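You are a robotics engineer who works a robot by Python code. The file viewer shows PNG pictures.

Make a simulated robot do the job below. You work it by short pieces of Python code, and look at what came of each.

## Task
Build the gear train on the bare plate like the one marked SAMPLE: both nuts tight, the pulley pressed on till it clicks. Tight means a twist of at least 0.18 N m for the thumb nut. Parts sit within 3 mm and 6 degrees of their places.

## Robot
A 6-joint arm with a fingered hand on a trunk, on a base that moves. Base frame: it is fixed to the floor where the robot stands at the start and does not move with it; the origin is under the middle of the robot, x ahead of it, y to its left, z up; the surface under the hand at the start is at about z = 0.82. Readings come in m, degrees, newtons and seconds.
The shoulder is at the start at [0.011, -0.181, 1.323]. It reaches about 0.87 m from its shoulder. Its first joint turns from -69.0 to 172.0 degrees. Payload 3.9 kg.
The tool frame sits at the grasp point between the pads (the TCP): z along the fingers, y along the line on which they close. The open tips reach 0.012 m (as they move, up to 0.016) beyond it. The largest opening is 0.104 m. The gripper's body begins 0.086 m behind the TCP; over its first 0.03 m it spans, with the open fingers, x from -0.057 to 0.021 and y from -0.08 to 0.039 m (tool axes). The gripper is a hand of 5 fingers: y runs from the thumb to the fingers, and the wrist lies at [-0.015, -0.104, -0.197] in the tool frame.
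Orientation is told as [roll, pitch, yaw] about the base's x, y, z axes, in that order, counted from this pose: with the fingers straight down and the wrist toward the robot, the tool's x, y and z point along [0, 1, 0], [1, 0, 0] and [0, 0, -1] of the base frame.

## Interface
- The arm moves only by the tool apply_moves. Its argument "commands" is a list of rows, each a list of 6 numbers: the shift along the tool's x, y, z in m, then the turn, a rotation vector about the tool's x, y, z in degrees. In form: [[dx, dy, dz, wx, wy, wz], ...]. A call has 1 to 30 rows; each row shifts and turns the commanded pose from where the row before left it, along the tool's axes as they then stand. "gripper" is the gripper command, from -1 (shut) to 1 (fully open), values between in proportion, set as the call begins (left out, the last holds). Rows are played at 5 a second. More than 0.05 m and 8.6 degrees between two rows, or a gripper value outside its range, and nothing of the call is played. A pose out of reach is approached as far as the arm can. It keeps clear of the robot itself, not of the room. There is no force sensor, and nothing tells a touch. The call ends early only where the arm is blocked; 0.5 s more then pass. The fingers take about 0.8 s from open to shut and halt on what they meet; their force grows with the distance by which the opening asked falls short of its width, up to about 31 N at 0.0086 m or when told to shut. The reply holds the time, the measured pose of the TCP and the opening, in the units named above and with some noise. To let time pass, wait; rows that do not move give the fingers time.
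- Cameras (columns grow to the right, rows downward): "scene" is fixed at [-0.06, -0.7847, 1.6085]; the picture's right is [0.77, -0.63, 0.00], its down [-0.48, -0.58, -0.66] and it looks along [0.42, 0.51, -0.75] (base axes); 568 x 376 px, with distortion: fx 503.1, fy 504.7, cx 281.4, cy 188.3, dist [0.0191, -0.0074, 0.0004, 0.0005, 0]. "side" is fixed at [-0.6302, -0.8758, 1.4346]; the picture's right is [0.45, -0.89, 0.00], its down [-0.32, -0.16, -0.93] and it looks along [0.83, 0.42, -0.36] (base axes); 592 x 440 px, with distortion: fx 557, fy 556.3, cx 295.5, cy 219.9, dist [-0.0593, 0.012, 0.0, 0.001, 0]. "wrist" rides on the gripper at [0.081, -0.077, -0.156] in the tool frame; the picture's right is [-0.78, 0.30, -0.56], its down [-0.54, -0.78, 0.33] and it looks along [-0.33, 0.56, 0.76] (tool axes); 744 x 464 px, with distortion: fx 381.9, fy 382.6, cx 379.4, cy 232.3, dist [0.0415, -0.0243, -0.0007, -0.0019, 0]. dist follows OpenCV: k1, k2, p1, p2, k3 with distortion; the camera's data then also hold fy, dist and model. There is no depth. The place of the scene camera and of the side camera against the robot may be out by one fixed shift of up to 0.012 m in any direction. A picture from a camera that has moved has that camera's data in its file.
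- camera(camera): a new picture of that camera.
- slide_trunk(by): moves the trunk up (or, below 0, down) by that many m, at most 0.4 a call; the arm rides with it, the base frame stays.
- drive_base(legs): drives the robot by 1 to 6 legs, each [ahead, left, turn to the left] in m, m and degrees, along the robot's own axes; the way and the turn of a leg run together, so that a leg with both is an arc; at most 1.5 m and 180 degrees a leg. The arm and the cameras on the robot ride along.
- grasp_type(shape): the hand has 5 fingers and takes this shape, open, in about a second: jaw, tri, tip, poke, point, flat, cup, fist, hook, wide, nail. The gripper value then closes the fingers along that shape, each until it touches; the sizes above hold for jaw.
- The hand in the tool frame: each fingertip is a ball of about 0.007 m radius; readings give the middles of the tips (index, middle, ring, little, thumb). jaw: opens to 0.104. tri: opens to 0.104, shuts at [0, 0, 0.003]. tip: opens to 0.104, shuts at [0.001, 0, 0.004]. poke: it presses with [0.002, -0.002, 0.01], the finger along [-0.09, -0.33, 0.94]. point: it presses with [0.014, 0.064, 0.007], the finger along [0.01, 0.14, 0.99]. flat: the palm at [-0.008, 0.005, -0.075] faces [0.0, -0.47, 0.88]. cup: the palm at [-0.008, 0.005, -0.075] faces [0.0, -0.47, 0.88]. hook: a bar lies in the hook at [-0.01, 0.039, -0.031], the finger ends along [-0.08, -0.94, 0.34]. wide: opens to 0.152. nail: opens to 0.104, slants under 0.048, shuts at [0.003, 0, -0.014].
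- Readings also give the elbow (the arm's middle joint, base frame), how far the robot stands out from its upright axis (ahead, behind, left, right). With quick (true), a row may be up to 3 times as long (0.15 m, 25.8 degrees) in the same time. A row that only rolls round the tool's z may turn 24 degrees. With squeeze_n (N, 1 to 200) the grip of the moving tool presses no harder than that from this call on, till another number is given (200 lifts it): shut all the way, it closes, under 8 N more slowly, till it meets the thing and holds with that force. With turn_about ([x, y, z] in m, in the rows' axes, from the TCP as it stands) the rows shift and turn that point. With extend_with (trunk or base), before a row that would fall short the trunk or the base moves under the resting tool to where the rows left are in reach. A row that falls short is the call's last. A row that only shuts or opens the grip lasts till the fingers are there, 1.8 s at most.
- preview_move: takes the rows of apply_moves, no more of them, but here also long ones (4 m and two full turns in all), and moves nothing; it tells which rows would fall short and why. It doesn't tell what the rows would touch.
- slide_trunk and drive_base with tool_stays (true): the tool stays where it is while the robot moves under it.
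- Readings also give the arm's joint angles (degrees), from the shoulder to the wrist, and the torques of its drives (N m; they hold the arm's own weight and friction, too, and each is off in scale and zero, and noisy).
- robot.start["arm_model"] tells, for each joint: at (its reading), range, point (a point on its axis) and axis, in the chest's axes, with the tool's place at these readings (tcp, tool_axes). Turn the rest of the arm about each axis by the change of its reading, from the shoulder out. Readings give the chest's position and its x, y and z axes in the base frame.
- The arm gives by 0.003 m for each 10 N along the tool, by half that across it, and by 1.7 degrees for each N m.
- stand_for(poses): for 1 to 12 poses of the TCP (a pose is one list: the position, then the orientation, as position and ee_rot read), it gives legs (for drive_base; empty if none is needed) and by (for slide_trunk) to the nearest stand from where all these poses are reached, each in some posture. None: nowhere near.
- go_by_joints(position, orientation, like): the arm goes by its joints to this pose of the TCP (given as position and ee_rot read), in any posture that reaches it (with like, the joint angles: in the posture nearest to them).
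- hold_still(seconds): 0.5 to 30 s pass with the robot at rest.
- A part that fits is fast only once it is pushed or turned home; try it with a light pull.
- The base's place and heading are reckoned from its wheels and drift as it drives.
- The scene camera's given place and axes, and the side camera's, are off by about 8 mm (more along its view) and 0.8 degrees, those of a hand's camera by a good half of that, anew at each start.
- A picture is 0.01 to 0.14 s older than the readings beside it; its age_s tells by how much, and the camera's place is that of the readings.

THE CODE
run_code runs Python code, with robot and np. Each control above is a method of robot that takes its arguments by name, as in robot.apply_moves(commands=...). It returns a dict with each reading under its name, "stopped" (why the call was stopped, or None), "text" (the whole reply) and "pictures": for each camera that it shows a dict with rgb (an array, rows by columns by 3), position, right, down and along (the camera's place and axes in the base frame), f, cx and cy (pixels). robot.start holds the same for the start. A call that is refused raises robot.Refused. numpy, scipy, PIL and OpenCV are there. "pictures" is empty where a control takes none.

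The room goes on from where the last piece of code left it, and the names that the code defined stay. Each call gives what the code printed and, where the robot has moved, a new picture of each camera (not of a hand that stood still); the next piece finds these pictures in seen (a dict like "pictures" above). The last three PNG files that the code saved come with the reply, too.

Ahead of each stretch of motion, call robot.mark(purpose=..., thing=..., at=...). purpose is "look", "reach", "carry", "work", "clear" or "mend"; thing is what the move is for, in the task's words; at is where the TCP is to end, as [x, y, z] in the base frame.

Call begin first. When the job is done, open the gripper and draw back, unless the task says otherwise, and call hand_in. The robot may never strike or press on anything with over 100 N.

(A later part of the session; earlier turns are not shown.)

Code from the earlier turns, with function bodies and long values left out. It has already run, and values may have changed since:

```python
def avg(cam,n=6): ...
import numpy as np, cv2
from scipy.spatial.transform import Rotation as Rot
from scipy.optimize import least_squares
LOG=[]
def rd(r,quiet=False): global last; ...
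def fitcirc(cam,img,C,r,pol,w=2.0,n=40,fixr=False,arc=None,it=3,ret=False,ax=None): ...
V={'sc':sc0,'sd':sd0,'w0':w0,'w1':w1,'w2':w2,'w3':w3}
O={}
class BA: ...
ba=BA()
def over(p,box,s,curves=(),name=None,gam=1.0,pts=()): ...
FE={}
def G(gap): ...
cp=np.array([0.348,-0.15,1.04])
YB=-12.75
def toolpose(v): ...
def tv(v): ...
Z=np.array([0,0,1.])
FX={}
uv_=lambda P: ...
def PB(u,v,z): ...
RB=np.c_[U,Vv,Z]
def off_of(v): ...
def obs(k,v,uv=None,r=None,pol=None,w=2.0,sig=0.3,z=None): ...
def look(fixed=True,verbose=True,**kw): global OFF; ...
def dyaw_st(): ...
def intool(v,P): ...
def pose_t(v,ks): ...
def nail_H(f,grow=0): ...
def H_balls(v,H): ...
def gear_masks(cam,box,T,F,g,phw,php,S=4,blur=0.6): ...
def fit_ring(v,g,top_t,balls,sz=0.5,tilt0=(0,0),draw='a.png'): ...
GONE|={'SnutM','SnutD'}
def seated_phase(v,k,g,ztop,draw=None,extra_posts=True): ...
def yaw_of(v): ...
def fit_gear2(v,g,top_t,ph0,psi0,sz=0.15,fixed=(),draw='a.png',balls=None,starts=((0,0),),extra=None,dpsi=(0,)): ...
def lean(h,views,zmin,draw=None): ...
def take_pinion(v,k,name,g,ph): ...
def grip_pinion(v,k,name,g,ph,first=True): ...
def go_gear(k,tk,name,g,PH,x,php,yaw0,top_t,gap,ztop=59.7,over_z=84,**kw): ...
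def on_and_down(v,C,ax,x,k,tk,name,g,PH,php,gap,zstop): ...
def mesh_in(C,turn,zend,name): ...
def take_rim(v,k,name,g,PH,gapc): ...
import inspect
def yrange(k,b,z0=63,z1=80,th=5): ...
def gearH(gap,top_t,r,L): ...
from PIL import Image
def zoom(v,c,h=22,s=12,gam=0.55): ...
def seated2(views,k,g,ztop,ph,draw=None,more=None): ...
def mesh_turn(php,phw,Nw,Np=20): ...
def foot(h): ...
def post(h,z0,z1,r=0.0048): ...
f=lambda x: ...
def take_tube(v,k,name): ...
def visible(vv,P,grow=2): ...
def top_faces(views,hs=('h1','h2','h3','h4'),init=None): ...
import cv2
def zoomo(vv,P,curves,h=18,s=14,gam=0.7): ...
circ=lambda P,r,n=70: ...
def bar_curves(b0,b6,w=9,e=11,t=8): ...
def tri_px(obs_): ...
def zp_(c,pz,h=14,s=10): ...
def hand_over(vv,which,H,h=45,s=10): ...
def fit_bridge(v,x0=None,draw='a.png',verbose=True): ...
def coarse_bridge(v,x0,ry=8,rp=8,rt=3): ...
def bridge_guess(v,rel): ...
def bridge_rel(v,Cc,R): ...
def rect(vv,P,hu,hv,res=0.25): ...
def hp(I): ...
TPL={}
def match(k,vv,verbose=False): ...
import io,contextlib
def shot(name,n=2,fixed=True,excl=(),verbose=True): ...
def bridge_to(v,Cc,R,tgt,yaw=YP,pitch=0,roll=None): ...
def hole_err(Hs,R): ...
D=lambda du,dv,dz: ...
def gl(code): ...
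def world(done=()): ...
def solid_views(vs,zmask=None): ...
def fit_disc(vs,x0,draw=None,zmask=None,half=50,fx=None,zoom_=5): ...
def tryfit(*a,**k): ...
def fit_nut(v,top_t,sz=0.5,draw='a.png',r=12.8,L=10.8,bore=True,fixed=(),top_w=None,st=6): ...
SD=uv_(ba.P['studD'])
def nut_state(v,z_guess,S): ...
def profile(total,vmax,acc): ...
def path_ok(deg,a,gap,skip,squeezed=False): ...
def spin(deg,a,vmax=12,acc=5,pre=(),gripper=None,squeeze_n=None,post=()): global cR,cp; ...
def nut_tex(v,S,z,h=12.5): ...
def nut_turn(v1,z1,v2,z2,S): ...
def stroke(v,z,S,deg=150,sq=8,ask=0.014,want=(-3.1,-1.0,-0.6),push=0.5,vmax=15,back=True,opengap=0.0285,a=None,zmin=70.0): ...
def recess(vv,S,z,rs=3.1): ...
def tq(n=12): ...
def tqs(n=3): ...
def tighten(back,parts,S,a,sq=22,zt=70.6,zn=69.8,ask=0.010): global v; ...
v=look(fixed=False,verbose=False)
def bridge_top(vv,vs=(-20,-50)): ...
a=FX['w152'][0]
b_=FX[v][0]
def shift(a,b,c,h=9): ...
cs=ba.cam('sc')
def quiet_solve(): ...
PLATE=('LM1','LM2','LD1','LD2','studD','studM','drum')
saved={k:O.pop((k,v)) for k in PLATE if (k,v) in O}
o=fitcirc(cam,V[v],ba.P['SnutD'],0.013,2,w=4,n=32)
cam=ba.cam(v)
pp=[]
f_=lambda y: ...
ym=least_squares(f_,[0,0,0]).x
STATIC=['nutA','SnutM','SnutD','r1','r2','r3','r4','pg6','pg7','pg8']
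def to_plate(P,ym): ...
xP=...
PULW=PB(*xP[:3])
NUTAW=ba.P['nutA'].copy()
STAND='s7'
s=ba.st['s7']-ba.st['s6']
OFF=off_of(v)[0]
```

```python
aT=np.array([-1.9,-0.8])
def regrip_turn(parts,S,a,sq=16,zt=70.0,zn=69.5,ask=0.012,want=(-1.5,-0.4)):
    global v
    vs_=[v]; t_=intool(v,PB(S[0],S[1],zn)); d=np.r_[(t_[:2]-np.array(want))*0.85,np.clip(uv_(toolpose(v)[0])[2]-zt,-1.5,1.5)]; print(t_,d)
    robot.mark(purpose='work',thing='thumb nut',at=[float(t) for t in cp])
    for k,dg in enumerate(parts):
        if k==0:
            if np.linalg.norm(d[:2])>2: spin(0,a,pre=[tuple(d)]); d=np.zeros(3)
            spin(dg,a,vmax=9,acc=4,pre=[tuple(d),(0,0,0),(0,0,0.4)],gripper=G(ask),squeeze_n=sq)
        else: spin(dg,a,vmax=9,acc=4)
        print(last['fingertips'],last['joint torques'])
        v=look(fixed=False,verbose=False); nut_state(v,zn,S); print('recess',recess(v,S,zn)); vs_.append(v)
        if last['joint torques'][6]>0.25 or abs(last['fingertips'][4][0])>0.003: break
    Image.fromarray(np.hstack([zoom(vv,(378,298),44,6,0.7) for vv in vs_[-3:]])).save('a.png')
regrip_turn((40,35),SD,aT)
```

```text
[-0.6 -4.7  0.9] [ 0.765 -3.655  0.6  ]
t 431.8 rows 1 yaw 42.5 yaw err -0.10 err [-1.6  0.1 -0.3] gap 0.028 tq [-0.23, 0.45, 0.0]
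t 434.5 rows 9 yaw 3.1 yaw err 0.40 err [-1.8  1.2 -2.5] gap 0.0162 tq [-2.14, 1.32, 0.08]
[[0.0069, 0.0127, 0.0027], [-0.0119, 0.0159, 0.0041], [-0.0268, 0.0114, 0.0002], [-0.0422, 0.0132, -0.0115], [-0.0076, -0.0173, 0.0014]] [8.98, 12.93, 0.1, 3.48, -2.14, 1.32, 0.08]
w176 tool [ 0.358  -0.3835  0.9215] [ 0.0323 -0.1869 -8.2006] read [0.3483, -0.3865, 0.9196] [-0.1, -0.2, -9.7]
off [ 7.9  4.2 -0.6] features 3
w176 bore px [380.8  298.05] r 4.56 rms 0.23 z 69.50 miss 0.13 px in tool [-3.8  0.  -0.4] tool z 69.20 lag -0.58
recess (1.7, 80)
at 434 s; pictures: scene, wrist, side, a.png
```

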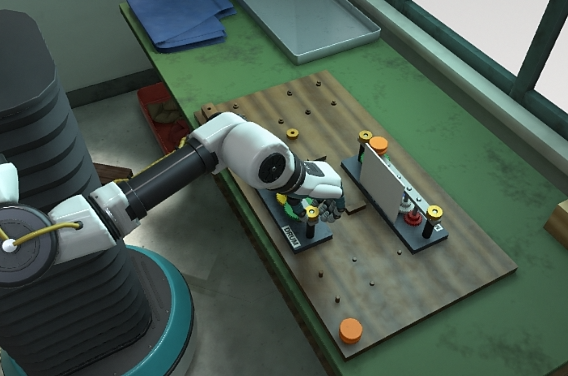

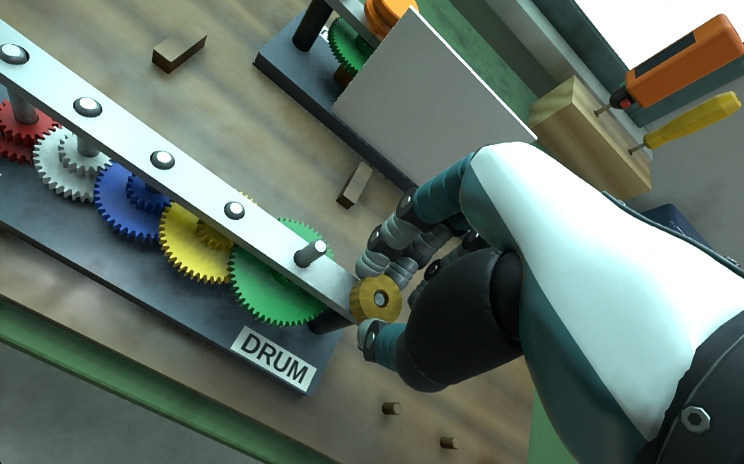

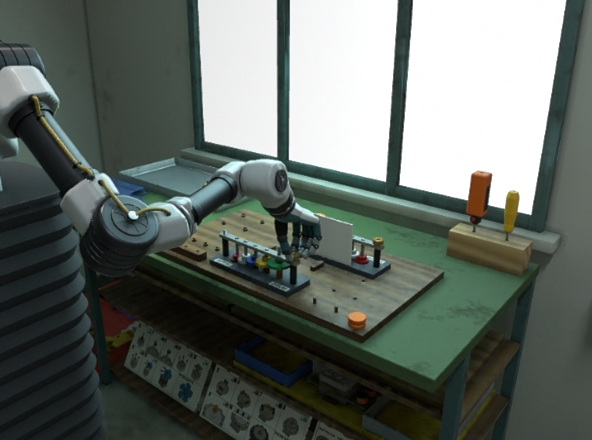

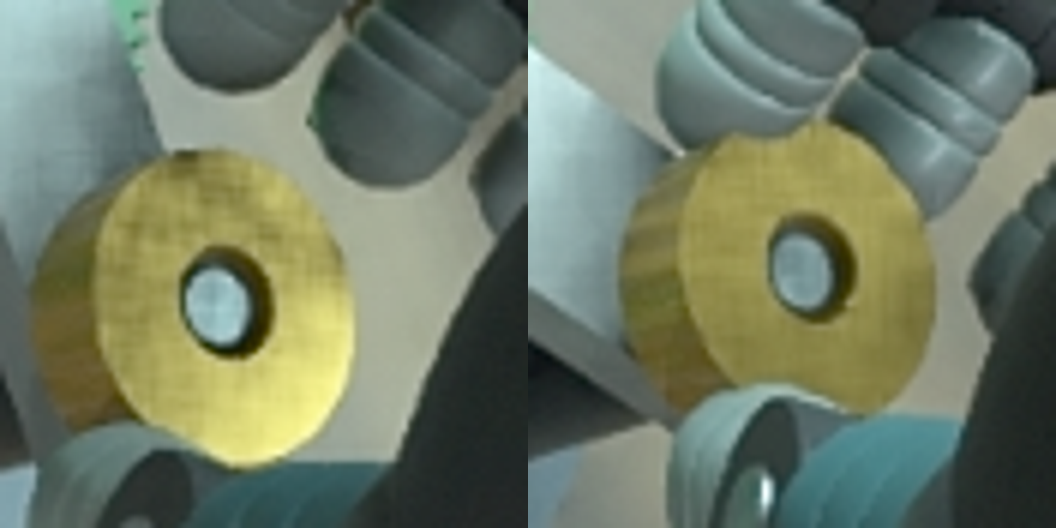

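```python
AM=robot.start['arm_model']
def jac_tool(q,at=(-3,0,4)):
    """rows: joints; columns: force (tool axes), moment about the tool point `at` (mm)"""
    R=np.eye(3); t=np.zeros(3); ax_=[];pt=[]
    for i in range(7):
        a=np.array(AM['axis'][i]); p=np.array(AM['point'][i]); ax_.append(R@a); pt.append(R@p+t)
        if np.linalg.norm(a)>0:
            Ri=Rot.from_rotvec(a/np.linalg.norm(a)*(q[i]-AM['at'][i]),degrees=True).as_matrix(); t=R@(p-Ri@p)+t; R=R@Ri
    Rt=R@np.array(AM['tool_axes']).T; P=R@np.array(AM['tcp'])+t+Rt@np.array(at)*1e-3
    return np.array([np.r_[Rt.T@np.cross(a,P-p),Rt.T@a] for a,p in zip(ax_,pt)])
SIG=np.array([0.35,0.35,1e3,0.3,0.08,0.08,0.045])
def wrench(t1,t0,q,n=4,at=(-3,0,4)):
    J=jac_tool(q,at); sg=np.sqrt(SIG**2*2/n+np.array([0.3,0.3,0,0.2,0.05,0.05,0.02])**2)
    A1=np.vstack([J/sg[:,None],np.diag([1/20,1/20,1/20,1/0.08,1/0.08,1/2])]); b1=np.r_[(t1-t0)/sg,np.zeros(6)]
    w=np.linalg.lstsq(A1,b1,rcond=None)[0]; sd=np.sqrt(np.diag(np.linalg.inv(A1.T@A1))); print('force',np.round(w[:3],1),'moment',np.round(w[3:],3),'twist sd %.3f'%sd[5],'res',np.round(J@w-(t1-t0),2)); return w
t_hold=tqs(3); print(last['fingertips']); qh=last['joint angles']
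spin(0,aT,pre=[(0,0,0),(0,0,0)],gripper=G(0.0285))
t_free=tqs(3)
print(np.round(jac_tool(qh),3)); w=wrench(t_hold,t_free,qh)
v=look(fixed=False,verbose=False); nut_state(v,69.5,SD); print(recess(v,SD,69.5))
```

```text
[[-2.14, 1.32, 0.08], [-2.12, 0.19, -0.17], [-2.07, -0.55, -0.27], [-1.81, -0.89, -0.31]] [ 6.53 13.74  0.24  2.92 -2.04  0.02 -0.17]
[[0.0061, 0.0101, 0.0042], [-0.0112, 0.0129, 0.0041], [-0.0268, 0.0065, -0.0003], [-0.0431, 0.0081, -0.0117], [0.0101, -0.0012, -0.0007]]
t 437.4 rows 2 yaw 2.6 yaw err -0.10 err [-2.1 -1.7  0.6] gap 0.0304 tq [-0.75, 0.94, -0.08]
[[-0.75, 0.94, -0.08], [-0.82, 0.94, -0.05], [-0.82, 1.09, -0.01], [-0.84, 1.32, 0.07]] [ 7.7  11.28  0.03  5.55 -0.81  1.07 -0.02]
[[-0.006  0.407 -0.429 -1.    -0.013  0.001]
 [-0.371  0.016 -0.256  0.013 -0.997 -0.082]
 [ 0.     0.     0.     0.     0.     0.   ]
 [ 0.32   0.135 -0.277 -0.666  0.053 -0.744]
 [ 0.2   -0.03   0.068  0.179  0.98  -0.091]
 [ 0.047  0.195 -0.104 -0.978  0.167 -0.126]
 [ 0.038  0.01  -0.007 -0.     0.602  0.799]]
force [-6.5 -4.  -0.6] moment [0.007 0.003 0.161] twist sd 0.065 res [-0.16  0.04 -0.21  0.05 -0.01  0.01  0.  ]
no features
w177 tool [ 0.3576 -0.3861  0.922 ] [-0.2378 -0.1449 -8.7104] read [0.349, -0.3885, 0.9219] [-0.4, -0.1, -10.2]
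off [ 7.5  1.6 -0. ] features 2
w177 bore px [374.39 296.66] r 5.14 rms 0.53 z 67.98 miss 0.16 px in tool [-1.1  0.   1.7] tool z 69.80 lag -0.02
(5.98, 2)
at 439 s; pictures: scene, wrist, side
```

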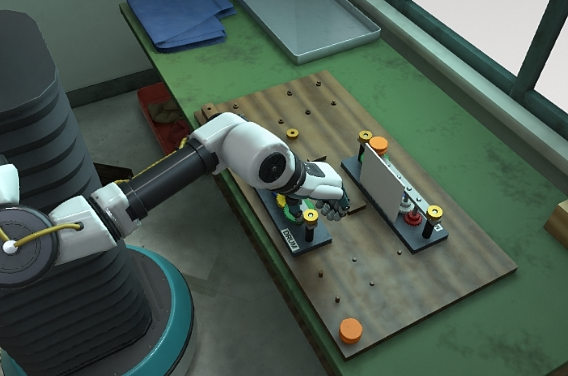

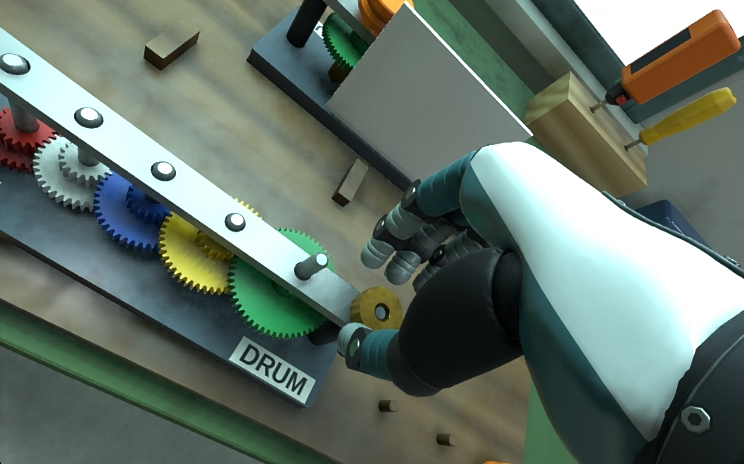

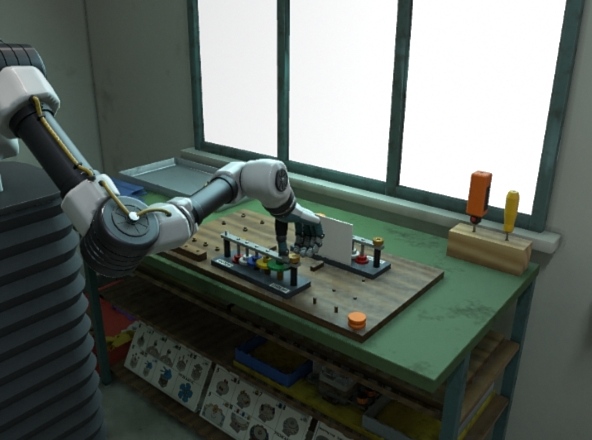

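```python
def rematch(vv,k,uv,verbose=True):
    """match a label patch from a pixel hint"""
    P0=ba.P[k].copy(); ba.P[k]=ba.cam(vv).onz(np.array(uv,float),P0[2]); s=match(k,vv,verbose); ba.P[k]=P0; return s
def new_frame(vv,name,hints):
    global STAND,OFF
    for k in [k for k,w_ in O if w_==vv]: O.pop((k,vv))
    ba.st[name]=ba.st[STAND].copy(); old=STAND; STAND=name; ba.stand[vv]=name; quiet_solve()
    for k,uv in hints.items():
        if k in TPL: rematch(vv,k,uv)
        else: obs(k,vv,uv,w=3)
    quiet_solve(); quiet_solve(); s=ba.st[name]-ba.st[old]; print('\nstand change',np.round(s[:3]*1e3,1),np.round(np.degrees(s[3:]),2)); tv(vv)
    print([(k,np.round(O[(k,w_)]-ba.cam(vv).proj(ba.P[k]),2)) for k,w_ in O if w_==vv]); OFF=off_of(vv)[0]; print('OFF',OFF*1e3)
# shaft tops in the bridge as landmarks
for i,h in enumerate(('h1','h2','h3','h4')):
    k='B%d'%(i+1); FE[k]=(0.00265,-1); ba.P[k]=foot(h)+0.06*Z
    for vv in ('w152','w157','w160','w162','w165','w168','w169','w172','w173','w175','w176'):
        if visible(vv,ba.P[k]):
            o=fitcirc(ba.cam(vv),V[vv],ba.P[k],0.00265,-1,w=2,n=32)
            if o and o[2]<0.3 and abs(o[1]-0.00265)<0.0003: O[(k,vv)]=o[0]; ba.sig[(k,vv)]=0.5
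quiet_solve(); print({k:(uv_(ba.P[k]),sum(1 for kk,_ in O if kk==k)) for k in ('B1','B2','B3','B4')})
cam=ba.cam(v); print({k:np.round(cam.proj(ba.P[k])) for k in ('B1','B2','B3','B4','drum','LD1','LD2')})
over(V[v],(200,230,440,420),5,[],'a.png',gam=0.7)
```

```text
{'B1': (array([  5.2, 108. ,  50.1]), 2), 'B2': (array([-0.5, 66.6, 60.2]), 9), 'B3': (array([-0.4, 34.6, 60.1]), 10), 'B4': (array([-0.7,  0.2, 60. ]), 10)}
{'B1': array([-14.,  34.]), 'B2': array([ 78., 101.]), 'B3': array([156., 155.]), 'B4': array([228., 206.]), 'drum': array([315., 244.]), 'LD1': array([250., 344.]), 'LD2': array([291., 369.])}
at 439 s; pictures: a.png
```

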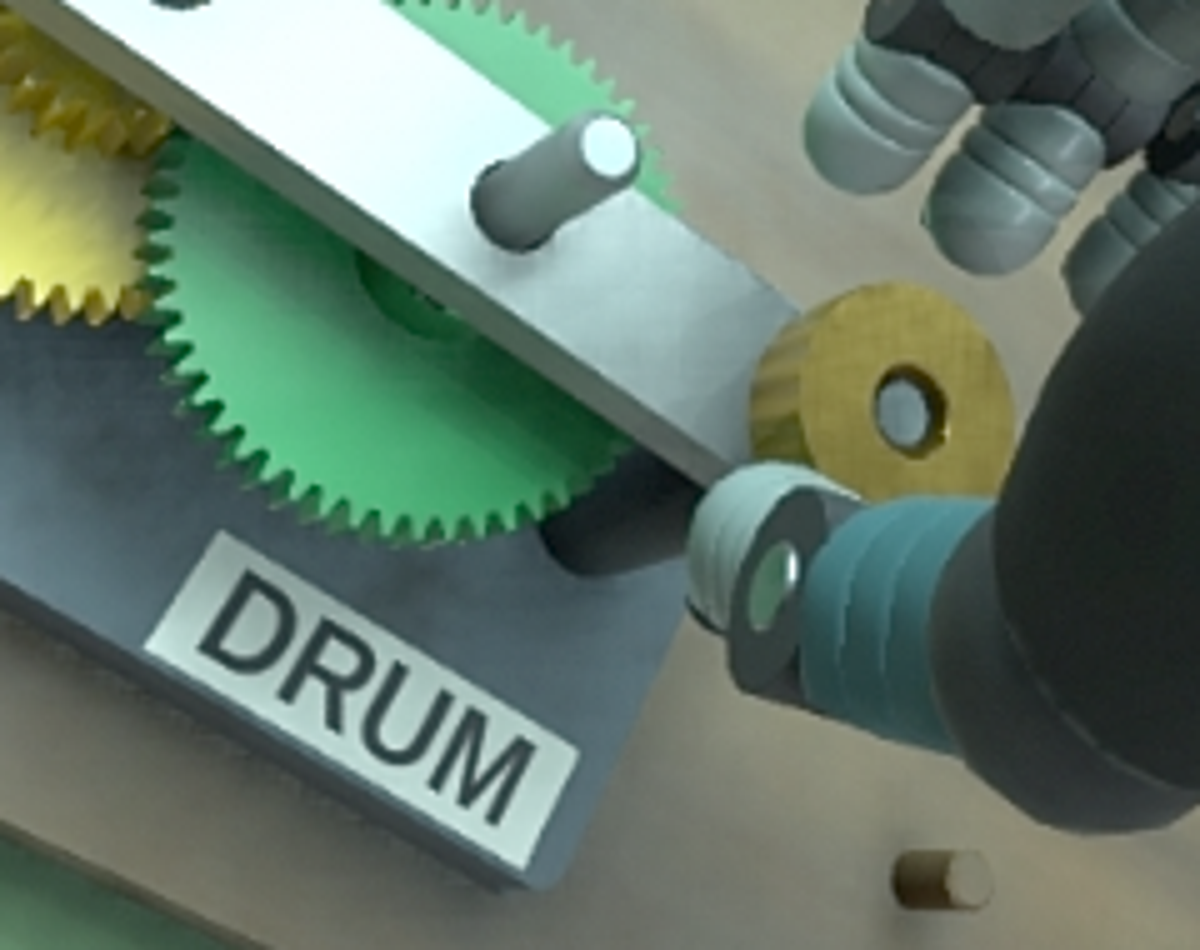

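```python
for kk in [kk for kk in O if kk[0]=='B1']: O.pop(kk)
FE.pop('B1'); ba.P.pop('B1')
new_frame(v,'s8',{'B2':(89,117),'B3':(164,169.5),'B4':(235,220.5),'drum':(321,259),'LD1':(253,359),'LD2':(292,384)})
for k in ('LD1','LD2'): match(k,v,True)
quiet_solve(); OFF=off_of(v)[0]
z=nut_state(v,69.4,SD); print(recess(v,SD,69.4))
def stand_to_board(name):
    """rigid motion of the plate on the board since stand s6 (du,dv at h4; deg)"""
    return ba.st[name]-ba.st['s6']
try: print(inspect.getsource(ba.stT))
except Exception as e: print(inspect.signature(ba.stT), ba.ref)
for vv in ('w169','w173','w176',v): print(vv,round(yaw_of(vv)),recess(vv,SD,69.5))
Image.fromarray(np.hstack([zoom(vv,ba.cam(vv).proj(PB(SD[0],SD[1],69.5)),16,12,0.7) for vv in ('w169','w173','w176',v)])).save('a.png')
```

```text
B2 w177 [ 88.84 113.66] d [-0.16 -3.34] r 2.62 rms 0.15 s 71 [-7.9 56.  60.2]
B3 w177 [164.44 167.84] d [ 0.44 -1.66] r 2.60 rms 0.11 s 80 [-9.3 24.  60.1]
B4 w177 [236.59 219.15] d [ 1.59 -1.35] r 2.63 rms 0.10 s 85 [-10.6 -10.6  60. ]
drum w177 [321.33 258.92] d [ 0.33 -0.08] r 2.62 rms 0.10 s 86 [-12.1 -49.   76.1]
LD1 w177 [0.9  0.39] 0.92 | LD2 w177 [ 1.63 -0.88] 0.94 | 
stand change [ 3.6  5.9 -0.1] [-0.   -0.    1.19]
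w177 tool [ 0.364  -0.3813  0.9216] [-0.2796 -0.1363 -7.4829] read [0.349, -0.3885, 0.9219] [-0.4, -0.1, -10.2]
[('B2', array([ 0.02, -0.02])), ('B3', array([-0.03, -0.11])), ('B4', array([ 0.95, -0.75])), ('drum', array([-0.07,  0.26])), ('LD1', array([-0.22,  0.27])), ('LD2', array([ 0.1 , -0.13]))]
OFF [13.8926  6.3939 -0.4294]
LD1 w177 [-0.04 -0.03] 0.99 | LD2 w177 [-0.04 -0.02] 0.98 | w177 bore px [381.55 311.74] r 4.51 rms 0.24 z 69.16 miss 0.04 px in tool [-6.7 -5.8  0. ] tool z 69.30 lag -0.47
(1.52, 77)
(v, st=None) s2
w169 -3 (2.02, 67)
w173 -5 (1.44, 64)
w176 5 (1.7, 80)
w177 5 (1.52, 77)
at 439 s; pictures: a.png
```

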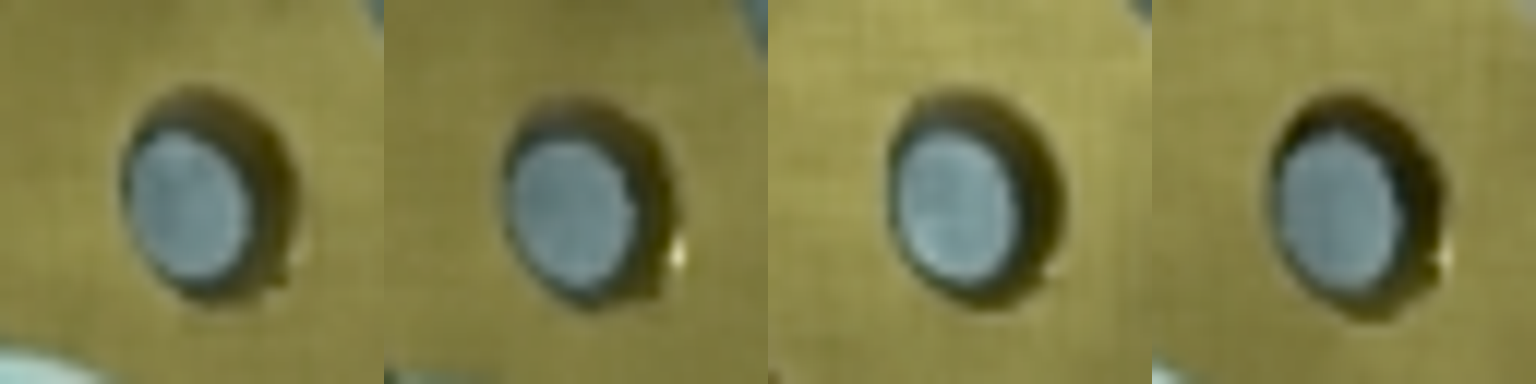

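```python
def frames(q):
    R=np.eye(3); t=np.zeros(3); out=[]
    for i in range(7):
        a=np.array(AM['axis'][i]); p=np.array(AM['point'][i]); aw=R@a; pw=R@p+t
        if np.linalg.norm(a)>0:
            Ri=Rot.from_rotvec(a/np.linalg.norm(a)*(q[i]-AM['at'][i]),degrees=True).as_matrix(); t=R@(p-Ri@p)+t; R=R@Ri
        out.append((aw,pw,R.copy()))
    return out
def gfeat(q,j):
    fr=frames(q); a,p,_=fr[j]; w=np.cross(Z,a); f_=[]
    for i in range(j,7):
        if i==2: continue
        f_+=list(w@fr[i][2])
    return np.array(f_+[1.0])
LL=[e for e in LOG if 'joint torques' in e]; Qs=np.array([e['joint angles'] for e in LL]); Ts=np.array([e['joint torques'] for e in LL]); ts=np.array([e['time_s'] for e in LL]); gaps=np.array([e['finger_gap'] for e in LL])
free=((ts<344)&(ts>5))|((ts>344)&(gaps>0.025))
dq=np.vstack([np.zeros(7),np.diff(Qs,axis=0)]); sg=np.zeros_like(dq)
for i in range(1,len(dq)): sg[i]=np.where(np.abs(dq[i])>0.35,np.sign(dq[i]),sg[i-1])
COEF={}
for j in (0,1,3,4,5,6):
    X=np.array([np.r_[gfeat(q,j),s] for q,s in zip(Qs,sg[:,j])]); wgt=free.astype(float)
    for it in range(6):
        c_=np.linalg.solve((X.T*wgt)@X+1e-5*np.eye(X.shape[1]),(X.T*wgt)@Ts[:,j]); r_=Ts[:,j]-X@c_; s_=1.48*np.median(np.abs(r_[free])); wgt=free/(1+(r_/(2.5*s_))**2)
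    COEF[j]=c_; print(j,'sd %.3f'%s_,'friction %.3f'%c_[-1])
def grav(q,s): return np.array([np.r_[gfeat(q,j),s[j]]@COEF[j] if j in COEF else 0 for j in range(7)])
def wrench1(t1,q,s,SG=np.array([0.45,0.45,1e3,0.35,0.09,0.1,0.05])):
    J=jac_tool(q); d_=np.array(t1)-grav(q,s); d_[2]=0
    A1=np.vstack([J/SG[:,None],np.diag([1/20,1/20,1/20,1/0.06,1/0.06,1/2])]); w=np.linalg.lstsq(A1,np.r_[d_/SG,np.zeros(6)],rcond=None)[0]
    return w,np.sqrt(np.linalg.inv(A1.T@A1)[5,5])
for i in np.where(ts>343.5)[0]:
    w,sd=wrench1(Ts[i],Qs[i],sg[i]); print(ts[i],round(LL[i]['ee_rot'][2]-YB),gaps[i],'F',np.round(w[:3],1),'twist %.2f +- %.2f'%(w[5],sd),'thumb',np.round(np.array(LL[i]['fingertips'][4])*1e3,1))
```

```text
0 sd 0.503 friction -0.071
1 sd 0.435 friction 0.174
3 sd 0.353 friction 0.030
4 sd 0.099 friction -0.024
5 sd 0.104 friction 0.009
6 sd 0.056 friction 0.010
344.0 72 0.019 F [ 0.  -1.4 -0.5] twist -0.07 +- 0.07 thumb [  0.2 -19.1   2.6]
344.7 72 0.0193 F [ 1.7 -0.8  3.4] twist 0.00 +- 0.07 thumb [  0.2 -19.1   2.6]
348.3 -78 0.0165 F [-3.2  2.1  4.5] twist -0.08 +- 0.07 thumb [  0.8 -17.4   3.2]
351.9 67 0.03 F [ 0.2 -0.4 -0.2] twist 0.11 +- 0.07 thumb [ -0.7 -22.    3.4]
355.7 -84 0.0169 F [-3.   3.7  1.6] twist 0.06 +- 0.07 thumb [  0.7 -18.9   2. ]
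359.1 67 0.0274 F [ 0.2 -0.3  0.2] twist -0.00 +- 0.07 thumb [  0.3 -21.9   3.3]
362.8 -83 0.019 F [-1.   7.   0.5] twist -0.00 +- 0.07 thumb [ -0.1 -17.7   2.9]
366.5 67 0.0273 F [-0.2  0.2  2. ] twist 0.11 +- 0.07 thumb [ -0.5 -23.3   3.2]
369.7 -83 0.0195 F [-3.1  3.9  1.9] twist 0.09 +- 0.07 thumb [  0.  -16.9   3.5]
373.4 67 0.0279 F [-0.1 -0.1 -0.1] twist 0.05 +- 0.07 thumb [  0.4 -23.1   3. ]
377.5 -84 0.0187 F [-2.8  3.8  2.5] twist 0.02 +- 0.07 thumb [ -0.2 -18.    3.2]
381.0 67 0.0281 F [ 0.6 -0.3 -0.3] twist 0.05 +- 0.07 thumb [  0.7 -21.7   2.5]
384.8 -83 0.0195 F [-1.1  4.8  0.9] twist 0.04 +- 0.07 thumb [  0.2 -18.    2.9]
388.3 67 0.0277 F [-0.  -0.4 -0.4] twist 0.05 +- 0.07 thumb [ -0.5 -22.4   3.1]
392.3 -83 0.0192 F [-3.6  4.7  0.5] twist 0.00 +- 0.07 thumb [  0.8 -18.3   3.3]
395.8 67 0.0262 F [ 0.7 -0.2 -0.2] twist 0.02 +- 0.07 thumb [ -0.3 -23.3   2.9]
399.7 -84 0.0176 F [-2.8  5.5  1.1] twist 0.06 +- 0.07 thumb [  0.3 -18.5   2.7]
403.4 67 0.0272 F [ 0.8 -0.2 -1. ] twist -0.02 +- 0.07 thumb [  0.1 -22.2   2.8]
406.8 -28 0.0164 F [-2.4  3.9  0.5] twist 0.09 +- 0.07 thumb [ -0.9 -17.4   2.8]
408.5 -83 0.017 F [-1.5  8.6  1. ] twist 0.09 +- 0.07 thumb [ -0.9 -17.4   2.8]
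409.0 -83 0.017 F [-1.7  8.7  0.4] twist -0.03 +- 0.07 thumb [ -0.9 -17.4   2.8]
409.5 -83 0.0169 F [-1.4  8.5  1.1] twist 0.03 +- 0.07 thumb [ -0.9 -17.4   2.8]
410.0 -83 0.0169 F [-1.1  7.4  0.2] twist 0.01 +- 0.07 thumb [ -0.9 -17.4   2.8]
413.8 47 0.0286 F [-0.6  0.   1. ] twist 0.03 +- 0.07 thumb [ -0.5 -22.9   3.4]
416.8 -3 0.0177 F [-2.7  4.2 -1.9] twist 0.07 +- 0.07 thumb [  1.  -15.8   2.9]
418.7 -46 0.0176 F [-2.4  5.8 -1.2] twist 0.03 +- 0.07 thumb [  1.  -15.8   2.9]
420.2 -85 0.0166 F [-1.6  7.  -2.1] twist 0.12 +- 0.07 thumb [  1.  -15.8   2.9]
423.4 45 0.028 F [0.  0.4 1. ] twist -0.02 +- 0.07 thumb [  0.1 -23.3   3.1]
426.3 -5 0.0146 F [-2.9  4.2 -1.1] twist 0.18 +- 0.07 thumb [ -1.  -17.    2.8]
428.0 -55 0.0154 F [-5.1  2.  -2.5] twist 0.13 +- 0.07 thumb [  9.1 -10.4   1.8]
431.1 42 0.0275 F [ 0.5  0.1 -2. ] twist 0.08 +- 0.07 thumb [ -0.6 -24.6   2.9]
431.8 43 0.028 F [0.3 0.3 0.2] twist 0.01 +- 0.07 thumb [ -0.4 -20.7   2.8]
434.5 3 0.0162 F [-6.  6.  2.] twist 0.34 +- 0.07 thumb [ -7.6 -17.3   1.4]
435.0 3 0.0162 F [-5.9 -2.4 -2.4] twist 0.07 +- 0.07 thumb [11.9 -1.2 -2.6]
435.6 3 0.0111 F [-6.8 -5.2 -0.7] twist 0.03 +- 0.07 thumb [11.   0.8 -2. ]
436.1 3 0.0078 F [-6.6 -5.4  2.2] twist 0.00 +- 0.07 thumb [10.1 -1.2 -0.7]
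437.4 3 0.0304 F [-0.1  2.1  2.1] twist -0.11 +- 0.07 thumb [ -0.3 -24.4   3.1]
437.9 3 0.0287 F [ 0.5  0.9 -0.7] twist -0.10 +- 0.07 thumb [ -0.3 -24.4   3.1]
438.5 3 0.0291 F [0.2 2.1 0.4] twist -0.05 +- 0.07 thumb [ -0.2 -23.7   3.9]
439.0 3 0.0282 F [0.2 4.1 1.6] twist 0.05 +- 0.07 thumb [  0.3 -22.4   2.9]
at 439 s; pictures: none, as the robot has not moved
```

```python
def twist_now():
    i=[e for e in LOG if 'joint torques' in e]; q=np.array(i[-1]['joint angles']); s=np.sign(q-np.array(i[-2]['joint angles']))
    w,sd=wrench1(i[-1]['joint torques'],q,s); print('   F',np.round(w[:3],1),'twist %.2f'%w[5],'tips',np.round(np.array(i[-1]['fingertips'])[[0,1,4]]*1e3,1).tolist()); return w
def final_twist(S,zn,back,parts,want=(-4.6,0.3),zt=67.0,sq=18,skip=()):
    global v
    t_=intool(v,PB(S[0],S[1],zn)); d=np.r_[t_[:2]-np.array(want),0]; dz=uv_(toolpose(v)[0])[2]-zt; print(t_,d,dz)
    robot.mark(purpose='work',thing='thumb nut',at=[float(t) for t in cp])
    spin(-back,want,vmax=12,acc=7,pre=[tuple(d)],post=[(0,0,dz)])
    v=look(fixed=False,verbose=False); nut_state(v,zn,S); print(recess(v,S,zn)); vs_=[v]
    t_=intool(v,PB(S[0],S[1],zn)); d=np.r_[np.clip(t_[:2]-np.array(want),-1.5,1.5)*0.7,0]
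    ws=[]
    for k,dg in enumerate(parts):
        if k==0: spin(dg,want,vmax=6,acc=4,pre=[tuple(d),(0,0,0),(0,0,0)],gripper=G(0.012),squeeze_n=sq)
        else: spin(dg,want,vmax=6,acc=4)
        w=twist_now(); ws.append(w[5]); th=last['fingertips'][4]
        if th[0]<-0.006 or th[0]>0.003 or th[2]<0.0005 or np.hypot(w[0],w[1])>9: break
    pic=robot.camera(camera='wrist')['pictures']['wrist']
    spin(0,want,pre=[(0,0,0),(0,0,0)],gripper=G(0.030))
    v=look(fixed=False,verbose=False); nut_state(v,zn,S); print(recess(v,S,zn))
    Image.fromarray(np.hstack([zoom(vv,(380,298),44,6,0.7) for vv in (vs_[0],pic,v)])).save('a.png'); return ws
ws=final_twist(SD,69.3,12,(16,8,8))
```

```text
[-6.7 -5.8 -0.1] [-2.1 -6.1  0. ] 2.299999999999997
t 440.3 rows 4 yaw 14.4 yaw err -0.20 err [-2.  -1.9 -1.2] gap 0.0284 tq [-0.65, 0.8, -0.02]
w178 tool [ 0.3577 -0.3828  0.9193] [-0.1365 -0.0361  4.4763] read [0.3408, -0.3906, 0.9186] [-0.2, -0.1, 1.7]
off [14.8  5.9 -0.4] features 4
w178 bore px [383.94 298.87] r 4.58 rms 0.12 z 69.48 miss 0.01 px in tool [-4.4 -0.5 -2.6] tool z 67.10 lag -0.41
(1.74, 99)
t 442.8 rows 7 yaw -1.2 yaw err 0.10 err [-2.4  0.9  0.3] gap 0.0161 tq [-1.8, 0.68, -0.09]
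   F [-4.3  1.4 -0.1] twist 0.06 tips [[6.5, 12.9, 2.8], [-11.2, 18.6, 4.6], [-2.3, -15.3, 1.7]]
t 443.7 rows 2 yaw -9.2 yaw err 0.10 err [-0.5  1.  -0.3] gap 0.0161 tq [-2.42, 0.07, -0.16]
   F [-6.8  0.2 -1.3] twist 0.12 tips [[6.2, 9.9, 2.4], [-11.2, 17.1, 4.0], [6.8, -8.5, 1.1]]
t 445.1 rows 2 yaw -9.6 yaw err -0.20 err [-2.1 -1.2 -0.8] gap 0.0292 tq [-0.93, 0.69, 0.16]
w179 tool [ 0.3599 -0.3814  0.9196] [ -0.176   -0.499  -19.3626] read [0.3421, -0.39, 0.919] [0.0, -0.5, -22.3]
off [15.7  7.3 -0.1] features 5
w179 bore px [386.37 300.44] r 4.43 rms 0.23 z 69.30 miss 0.13 px in tool [-6.2 -0.3 -2.1] tool z 67.40 lag -0.11
(1.52, 70)
at 445 s; pictures: scene, wrist, side, a.png
```

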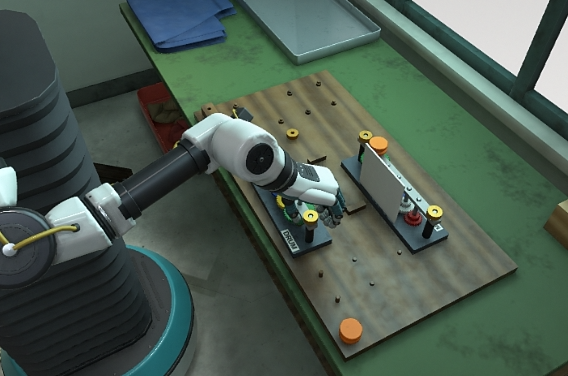

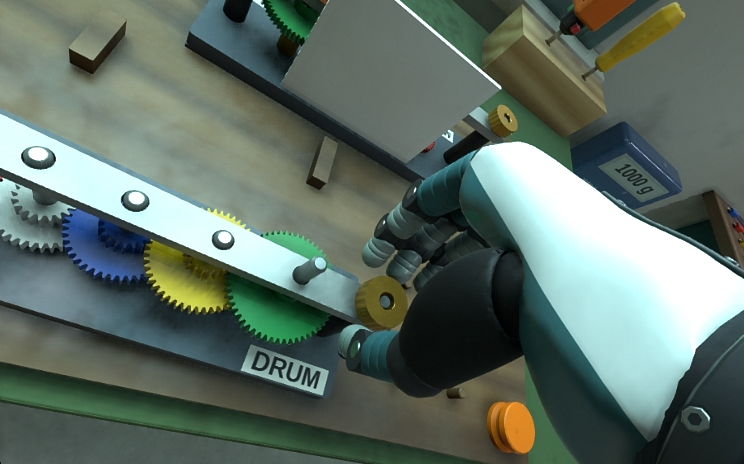

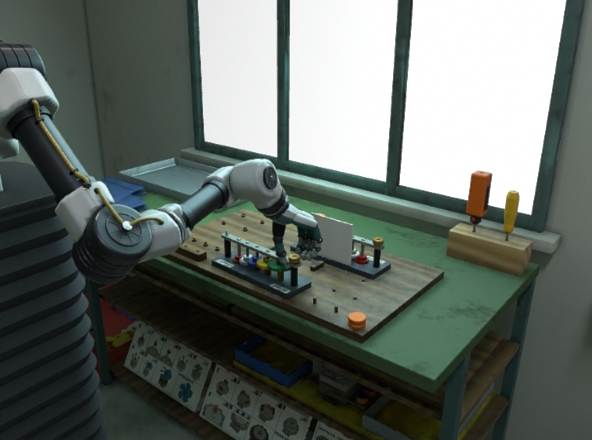

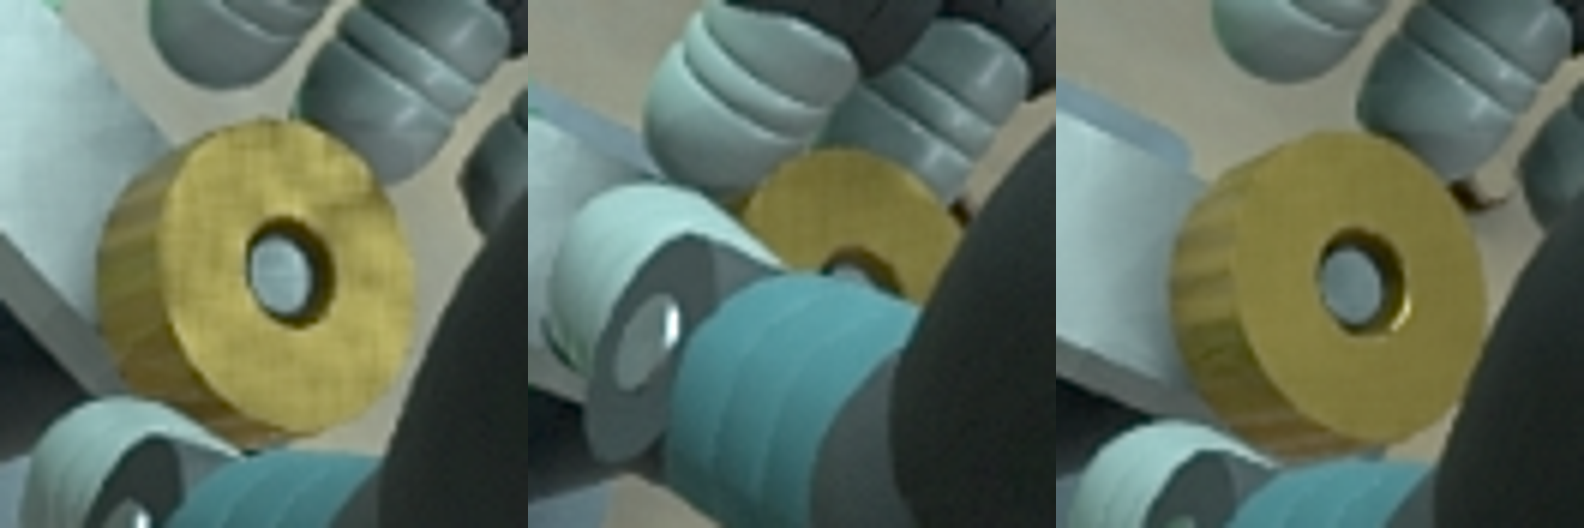

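```python
t_=intool(v,PB(SD[0],SD[1],69.4)); d=t_-np.array([-2.3,-0.3,0.5]); print(t_,d)
robot.mark(purpose='work',thing='thumb nut',at=[float(t) for t in cp])
spin(-12,(-2.3,-0.3),vmax=8,acc=6,pre=[tuple(d)])
spin(0,(-2.3,-0.3),pre=[(0,0,0)]*4,gripper=G(0.014),squeeze_n=7); twist_now()
v=look(fixed=False,verbose=False); nut_state(v,69.4,SD)
spin(0,(-2.3,-0.3),pre=[(0,0,1.5)]*3); twist_now()
v=look(fixed=False,verbose=False); nut_state(v,69.4,SD); print(last['fingertips'],last['joint torques'])
over(V[v],(320,240,430,360),8,[],'a.png',gam=0.7)
```

```text
[-6.2 -0.3 -2.2] [-3.9  0.  -2.7]
t 446.1 rows 3 yaw 2.4 yaw err -0.20 err [-2.1 -2.1  0.1] gap 0.0292 tq [-0.87, 0.77, 0.02]
t 447.4 rows 4 yaw 2.3 yaw err -0.30 err [-2.1 -2.3  0. ] gap 0.0203 tq [-1.11, 0.84, -0.04]
   F [-0.5  1.1 -0.1] twist -0.03 tips [[7.3, 15.8, 3.9], [-10.7, 17.1, 3.8], [0.1, -17.2, 3.2]]
w180 tool [ 0.3579 -0.3847  0.9223] [-0.2324 -0.2014 -7.5543] read [0.3401, -0.3945, 0.9225] [-0.3, -0.2, -10.4]
off [15.6  7.4 -0.2] features 4
w180 bore px [377.62 297.53] r 4.49 rms 0.18 z 69.30 miss 0.01 px in tool [-2.5 -0.1  0.6] tool z 70.10 lag -0.16
t 448.4 rows 3 yaw 2.3 yaw err -0.30 err [-2.7 -1.4  2.3] gap 0.0204 tq [-0.57, 0.4, -0.09]
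   F [-0.3  1.6  5.6] twist -0.04 tips [[6.6, 16.7, 3.3], [-10.7, 17.1, 3.8], [0.1, -17.2, 3.2]]
w181 tool [ 0.3582 -0.3845  0.9205] [-0.3756 -0.2483 -7.5012] read [0.3395, -0.3936, 0.9203] [-0.4, -0.3, -10.4]
off [15.9  7.7  2.6] features 5
w181 bore px [379.9  297.32] r 4.46 rms 0.17 z 69.30 miss 0.23 px in tool [-2.8 -0.3 -1.2] tool z 68.30 lag 2.57
[[0.0066, 0.0167, 0.0033], [-0.0107, 0.0171, 0.0038], [-0.0277, 0.0107, 0.0003], [-0.0434, 0.0141, -0.0118], [0.0001, -0.0172, 0.0032]] [5.14, 10.4, 0.26, 3.74, -0.57, 0.4, -0.09]
at 448 s; pictures: scene, wrist, side, a.png
```

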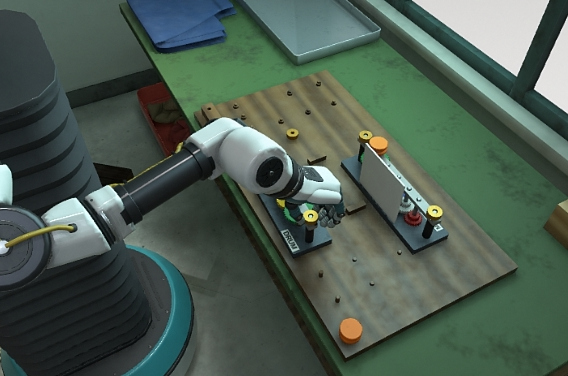

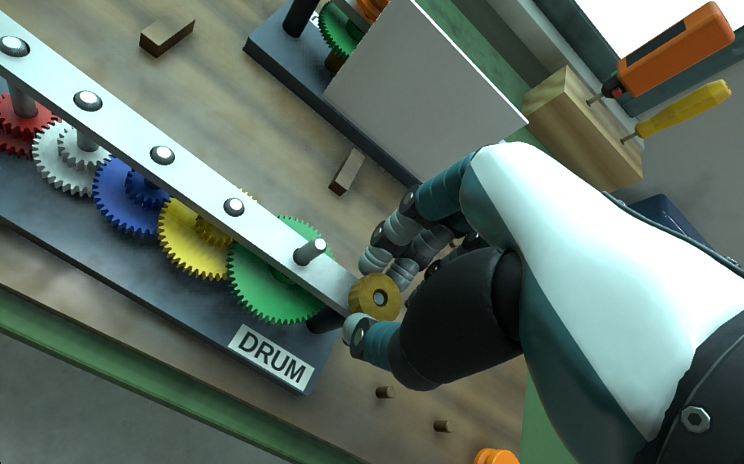

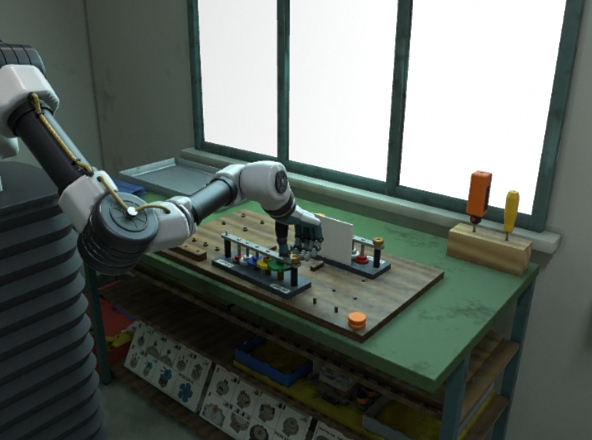

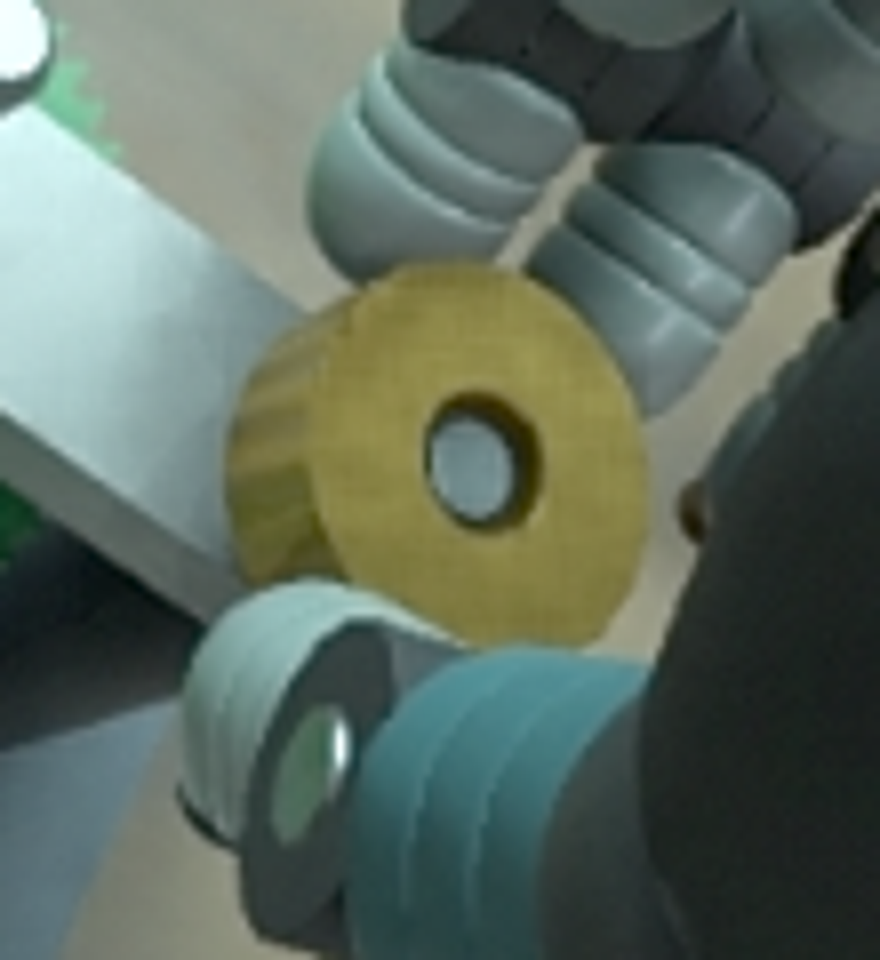

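```python
aF=(-2.8,-0.3)
spin(0,aF,pre=[(0,0,1.2)]); twist_now(); print(last['joint torques'])
spin(0,aF,pre=[(0,0,-1.2),(0,0,0),(0,0,0)],gripper=-1,squeeze_n=200); w=twist_now(); print(last['joint torques'])
pics=[robot.camera(camera='wrist')['pictures']['wrist']]
def bad(w):
    th=last['fingertips'][4]; return th[0]<-0.0075 or th[0]>0.0035 or th[2]<0.0 or np.hypot(w[0],w[1])>13
if not bad(w):
    for dg in (7,6,6,6):
        spin(dg,aF,vmax=7,acc=7); w=twist_now(); pics.append(robot.camera(camera='wrist')['pictures']['wrist'])
        if bad(w): break
spin(0,aF,pre=[(0,0,0),(0,0,0)],gripper=G(0.030))
v=look(fixed=False,verbose=False); nut_state(v,69.4,SD); print(recess(v,SD,69.4))
ims=[zoom(p,(380,298),44,5,0.7) for p in pics+[v]]; ims+=[ims[0]*0]*(6-len(ims))
Image.fromarray(np.vstack([np.hstack(ims[:3]),np.hstack(ims[3:6])])).save('a.png')
```

```text
t 448.7 rows 1 yaw 2.3 yaw err -0.30 err [-2.8 -1.4  3.4] gap 0.0204 tq [-0.62, 0.4, -0.03]
   F [-0.4  2.9  7.1] twist 0.04 tips [[6.6, 16.7, 3.3], [-12.0, 16.2, 3.7], [0.1, -17.2, 3.2]]
[5.48, 9.61, -0.23, 3.44, -0.62, 0.4, -0.03]
t 449.5 rows 3 yaw 2.2 yaw err -0.40 err [-2.8  1.   1.4] gap 0.0161 tq [-0.79, 1.01, -0.03]
   F [-0.9  4.9  5.8] twist -0.01 tips [[7.8, 13.7, 3.1], [-11.0, 16.9, 4.3], [1.2, -15.5, 2.6]]
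[6.36, 11.14, -0.19, 3.87, -0.79, 1.01, -0.03]
t 450.1 rows 1 yaw -4.2 yaw err 0.10 err [-2.8 -0.2  1.8] gap 0.0154 tq [-0.87, 0.8, -0.03]
   F [-1.2  5.3  6.6] twist 0.02 tips [[7.8, 13.7, 3.1], [-11.0, 16.9, 4.3], [-1.0, -14.9, 2.3]]
t 450.6 rows 1 yaw -10.1 yaw err 0.20 err [-2.3  1.1  2.6] gap 0.0154 tq [-1.52, 1.1, 0.09]
   F [-2.   6.4  3.7] twist 0.17 tips [[7.9, 13.3, 2.9], [-11.0, 16.9, 4.3], [-2.6, -14.7, 1.9]]
t 451.4 rows 1 yaw -16.1 yaw err 0.30 err [-2.5  1.2  2.4] gap 0.0151 tq [-2.08, 0.46, 0.04]
   F [-5.6  7.2  5.3] twist 0.28 tips [[9.4, 12.3, 3.1], [-11.0, 16.9, 4.3], [-4.2, -15.4, 2.0]]
t 452.1 rows 1 yaw -21.9 yaw err 0.50 err [-2.5  1.2  2.3] gap 0.0148 tq [-1.89, 0.45, 0.21]
   F [-4.   5.7  3.8] twist 0.40 tips [[8.3, 13.3, 2.4], [-11.0, 16.9, 4.3], [-4.8, -14.3, 1.9]]
t 453.3 rows 2 yaw -22.4 yaw err -0.00 err [-2.4 -1.5  0.8] gap 0.0312 tq [-1.08, 0.64, -0.05]
w182 tool [ 0.3583 -0.3854  0.918 ] [  0.1109  -0.1429 -32.2509] read [0.3409, -0.3943, 0.9188] [0.1, -0.2, -35.1]
off [15.   7.4  0. ] features 4
w182 bore px [381.92 294.39] r 4.46 rms 0.19 z 69.30 miss 0.20 px in tool [-2.   0.3 -3.8] tool z 65.70 lag 0.02
(1.58, 65)
at 453 s; pictures: scene, wrist, side, a.png
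```

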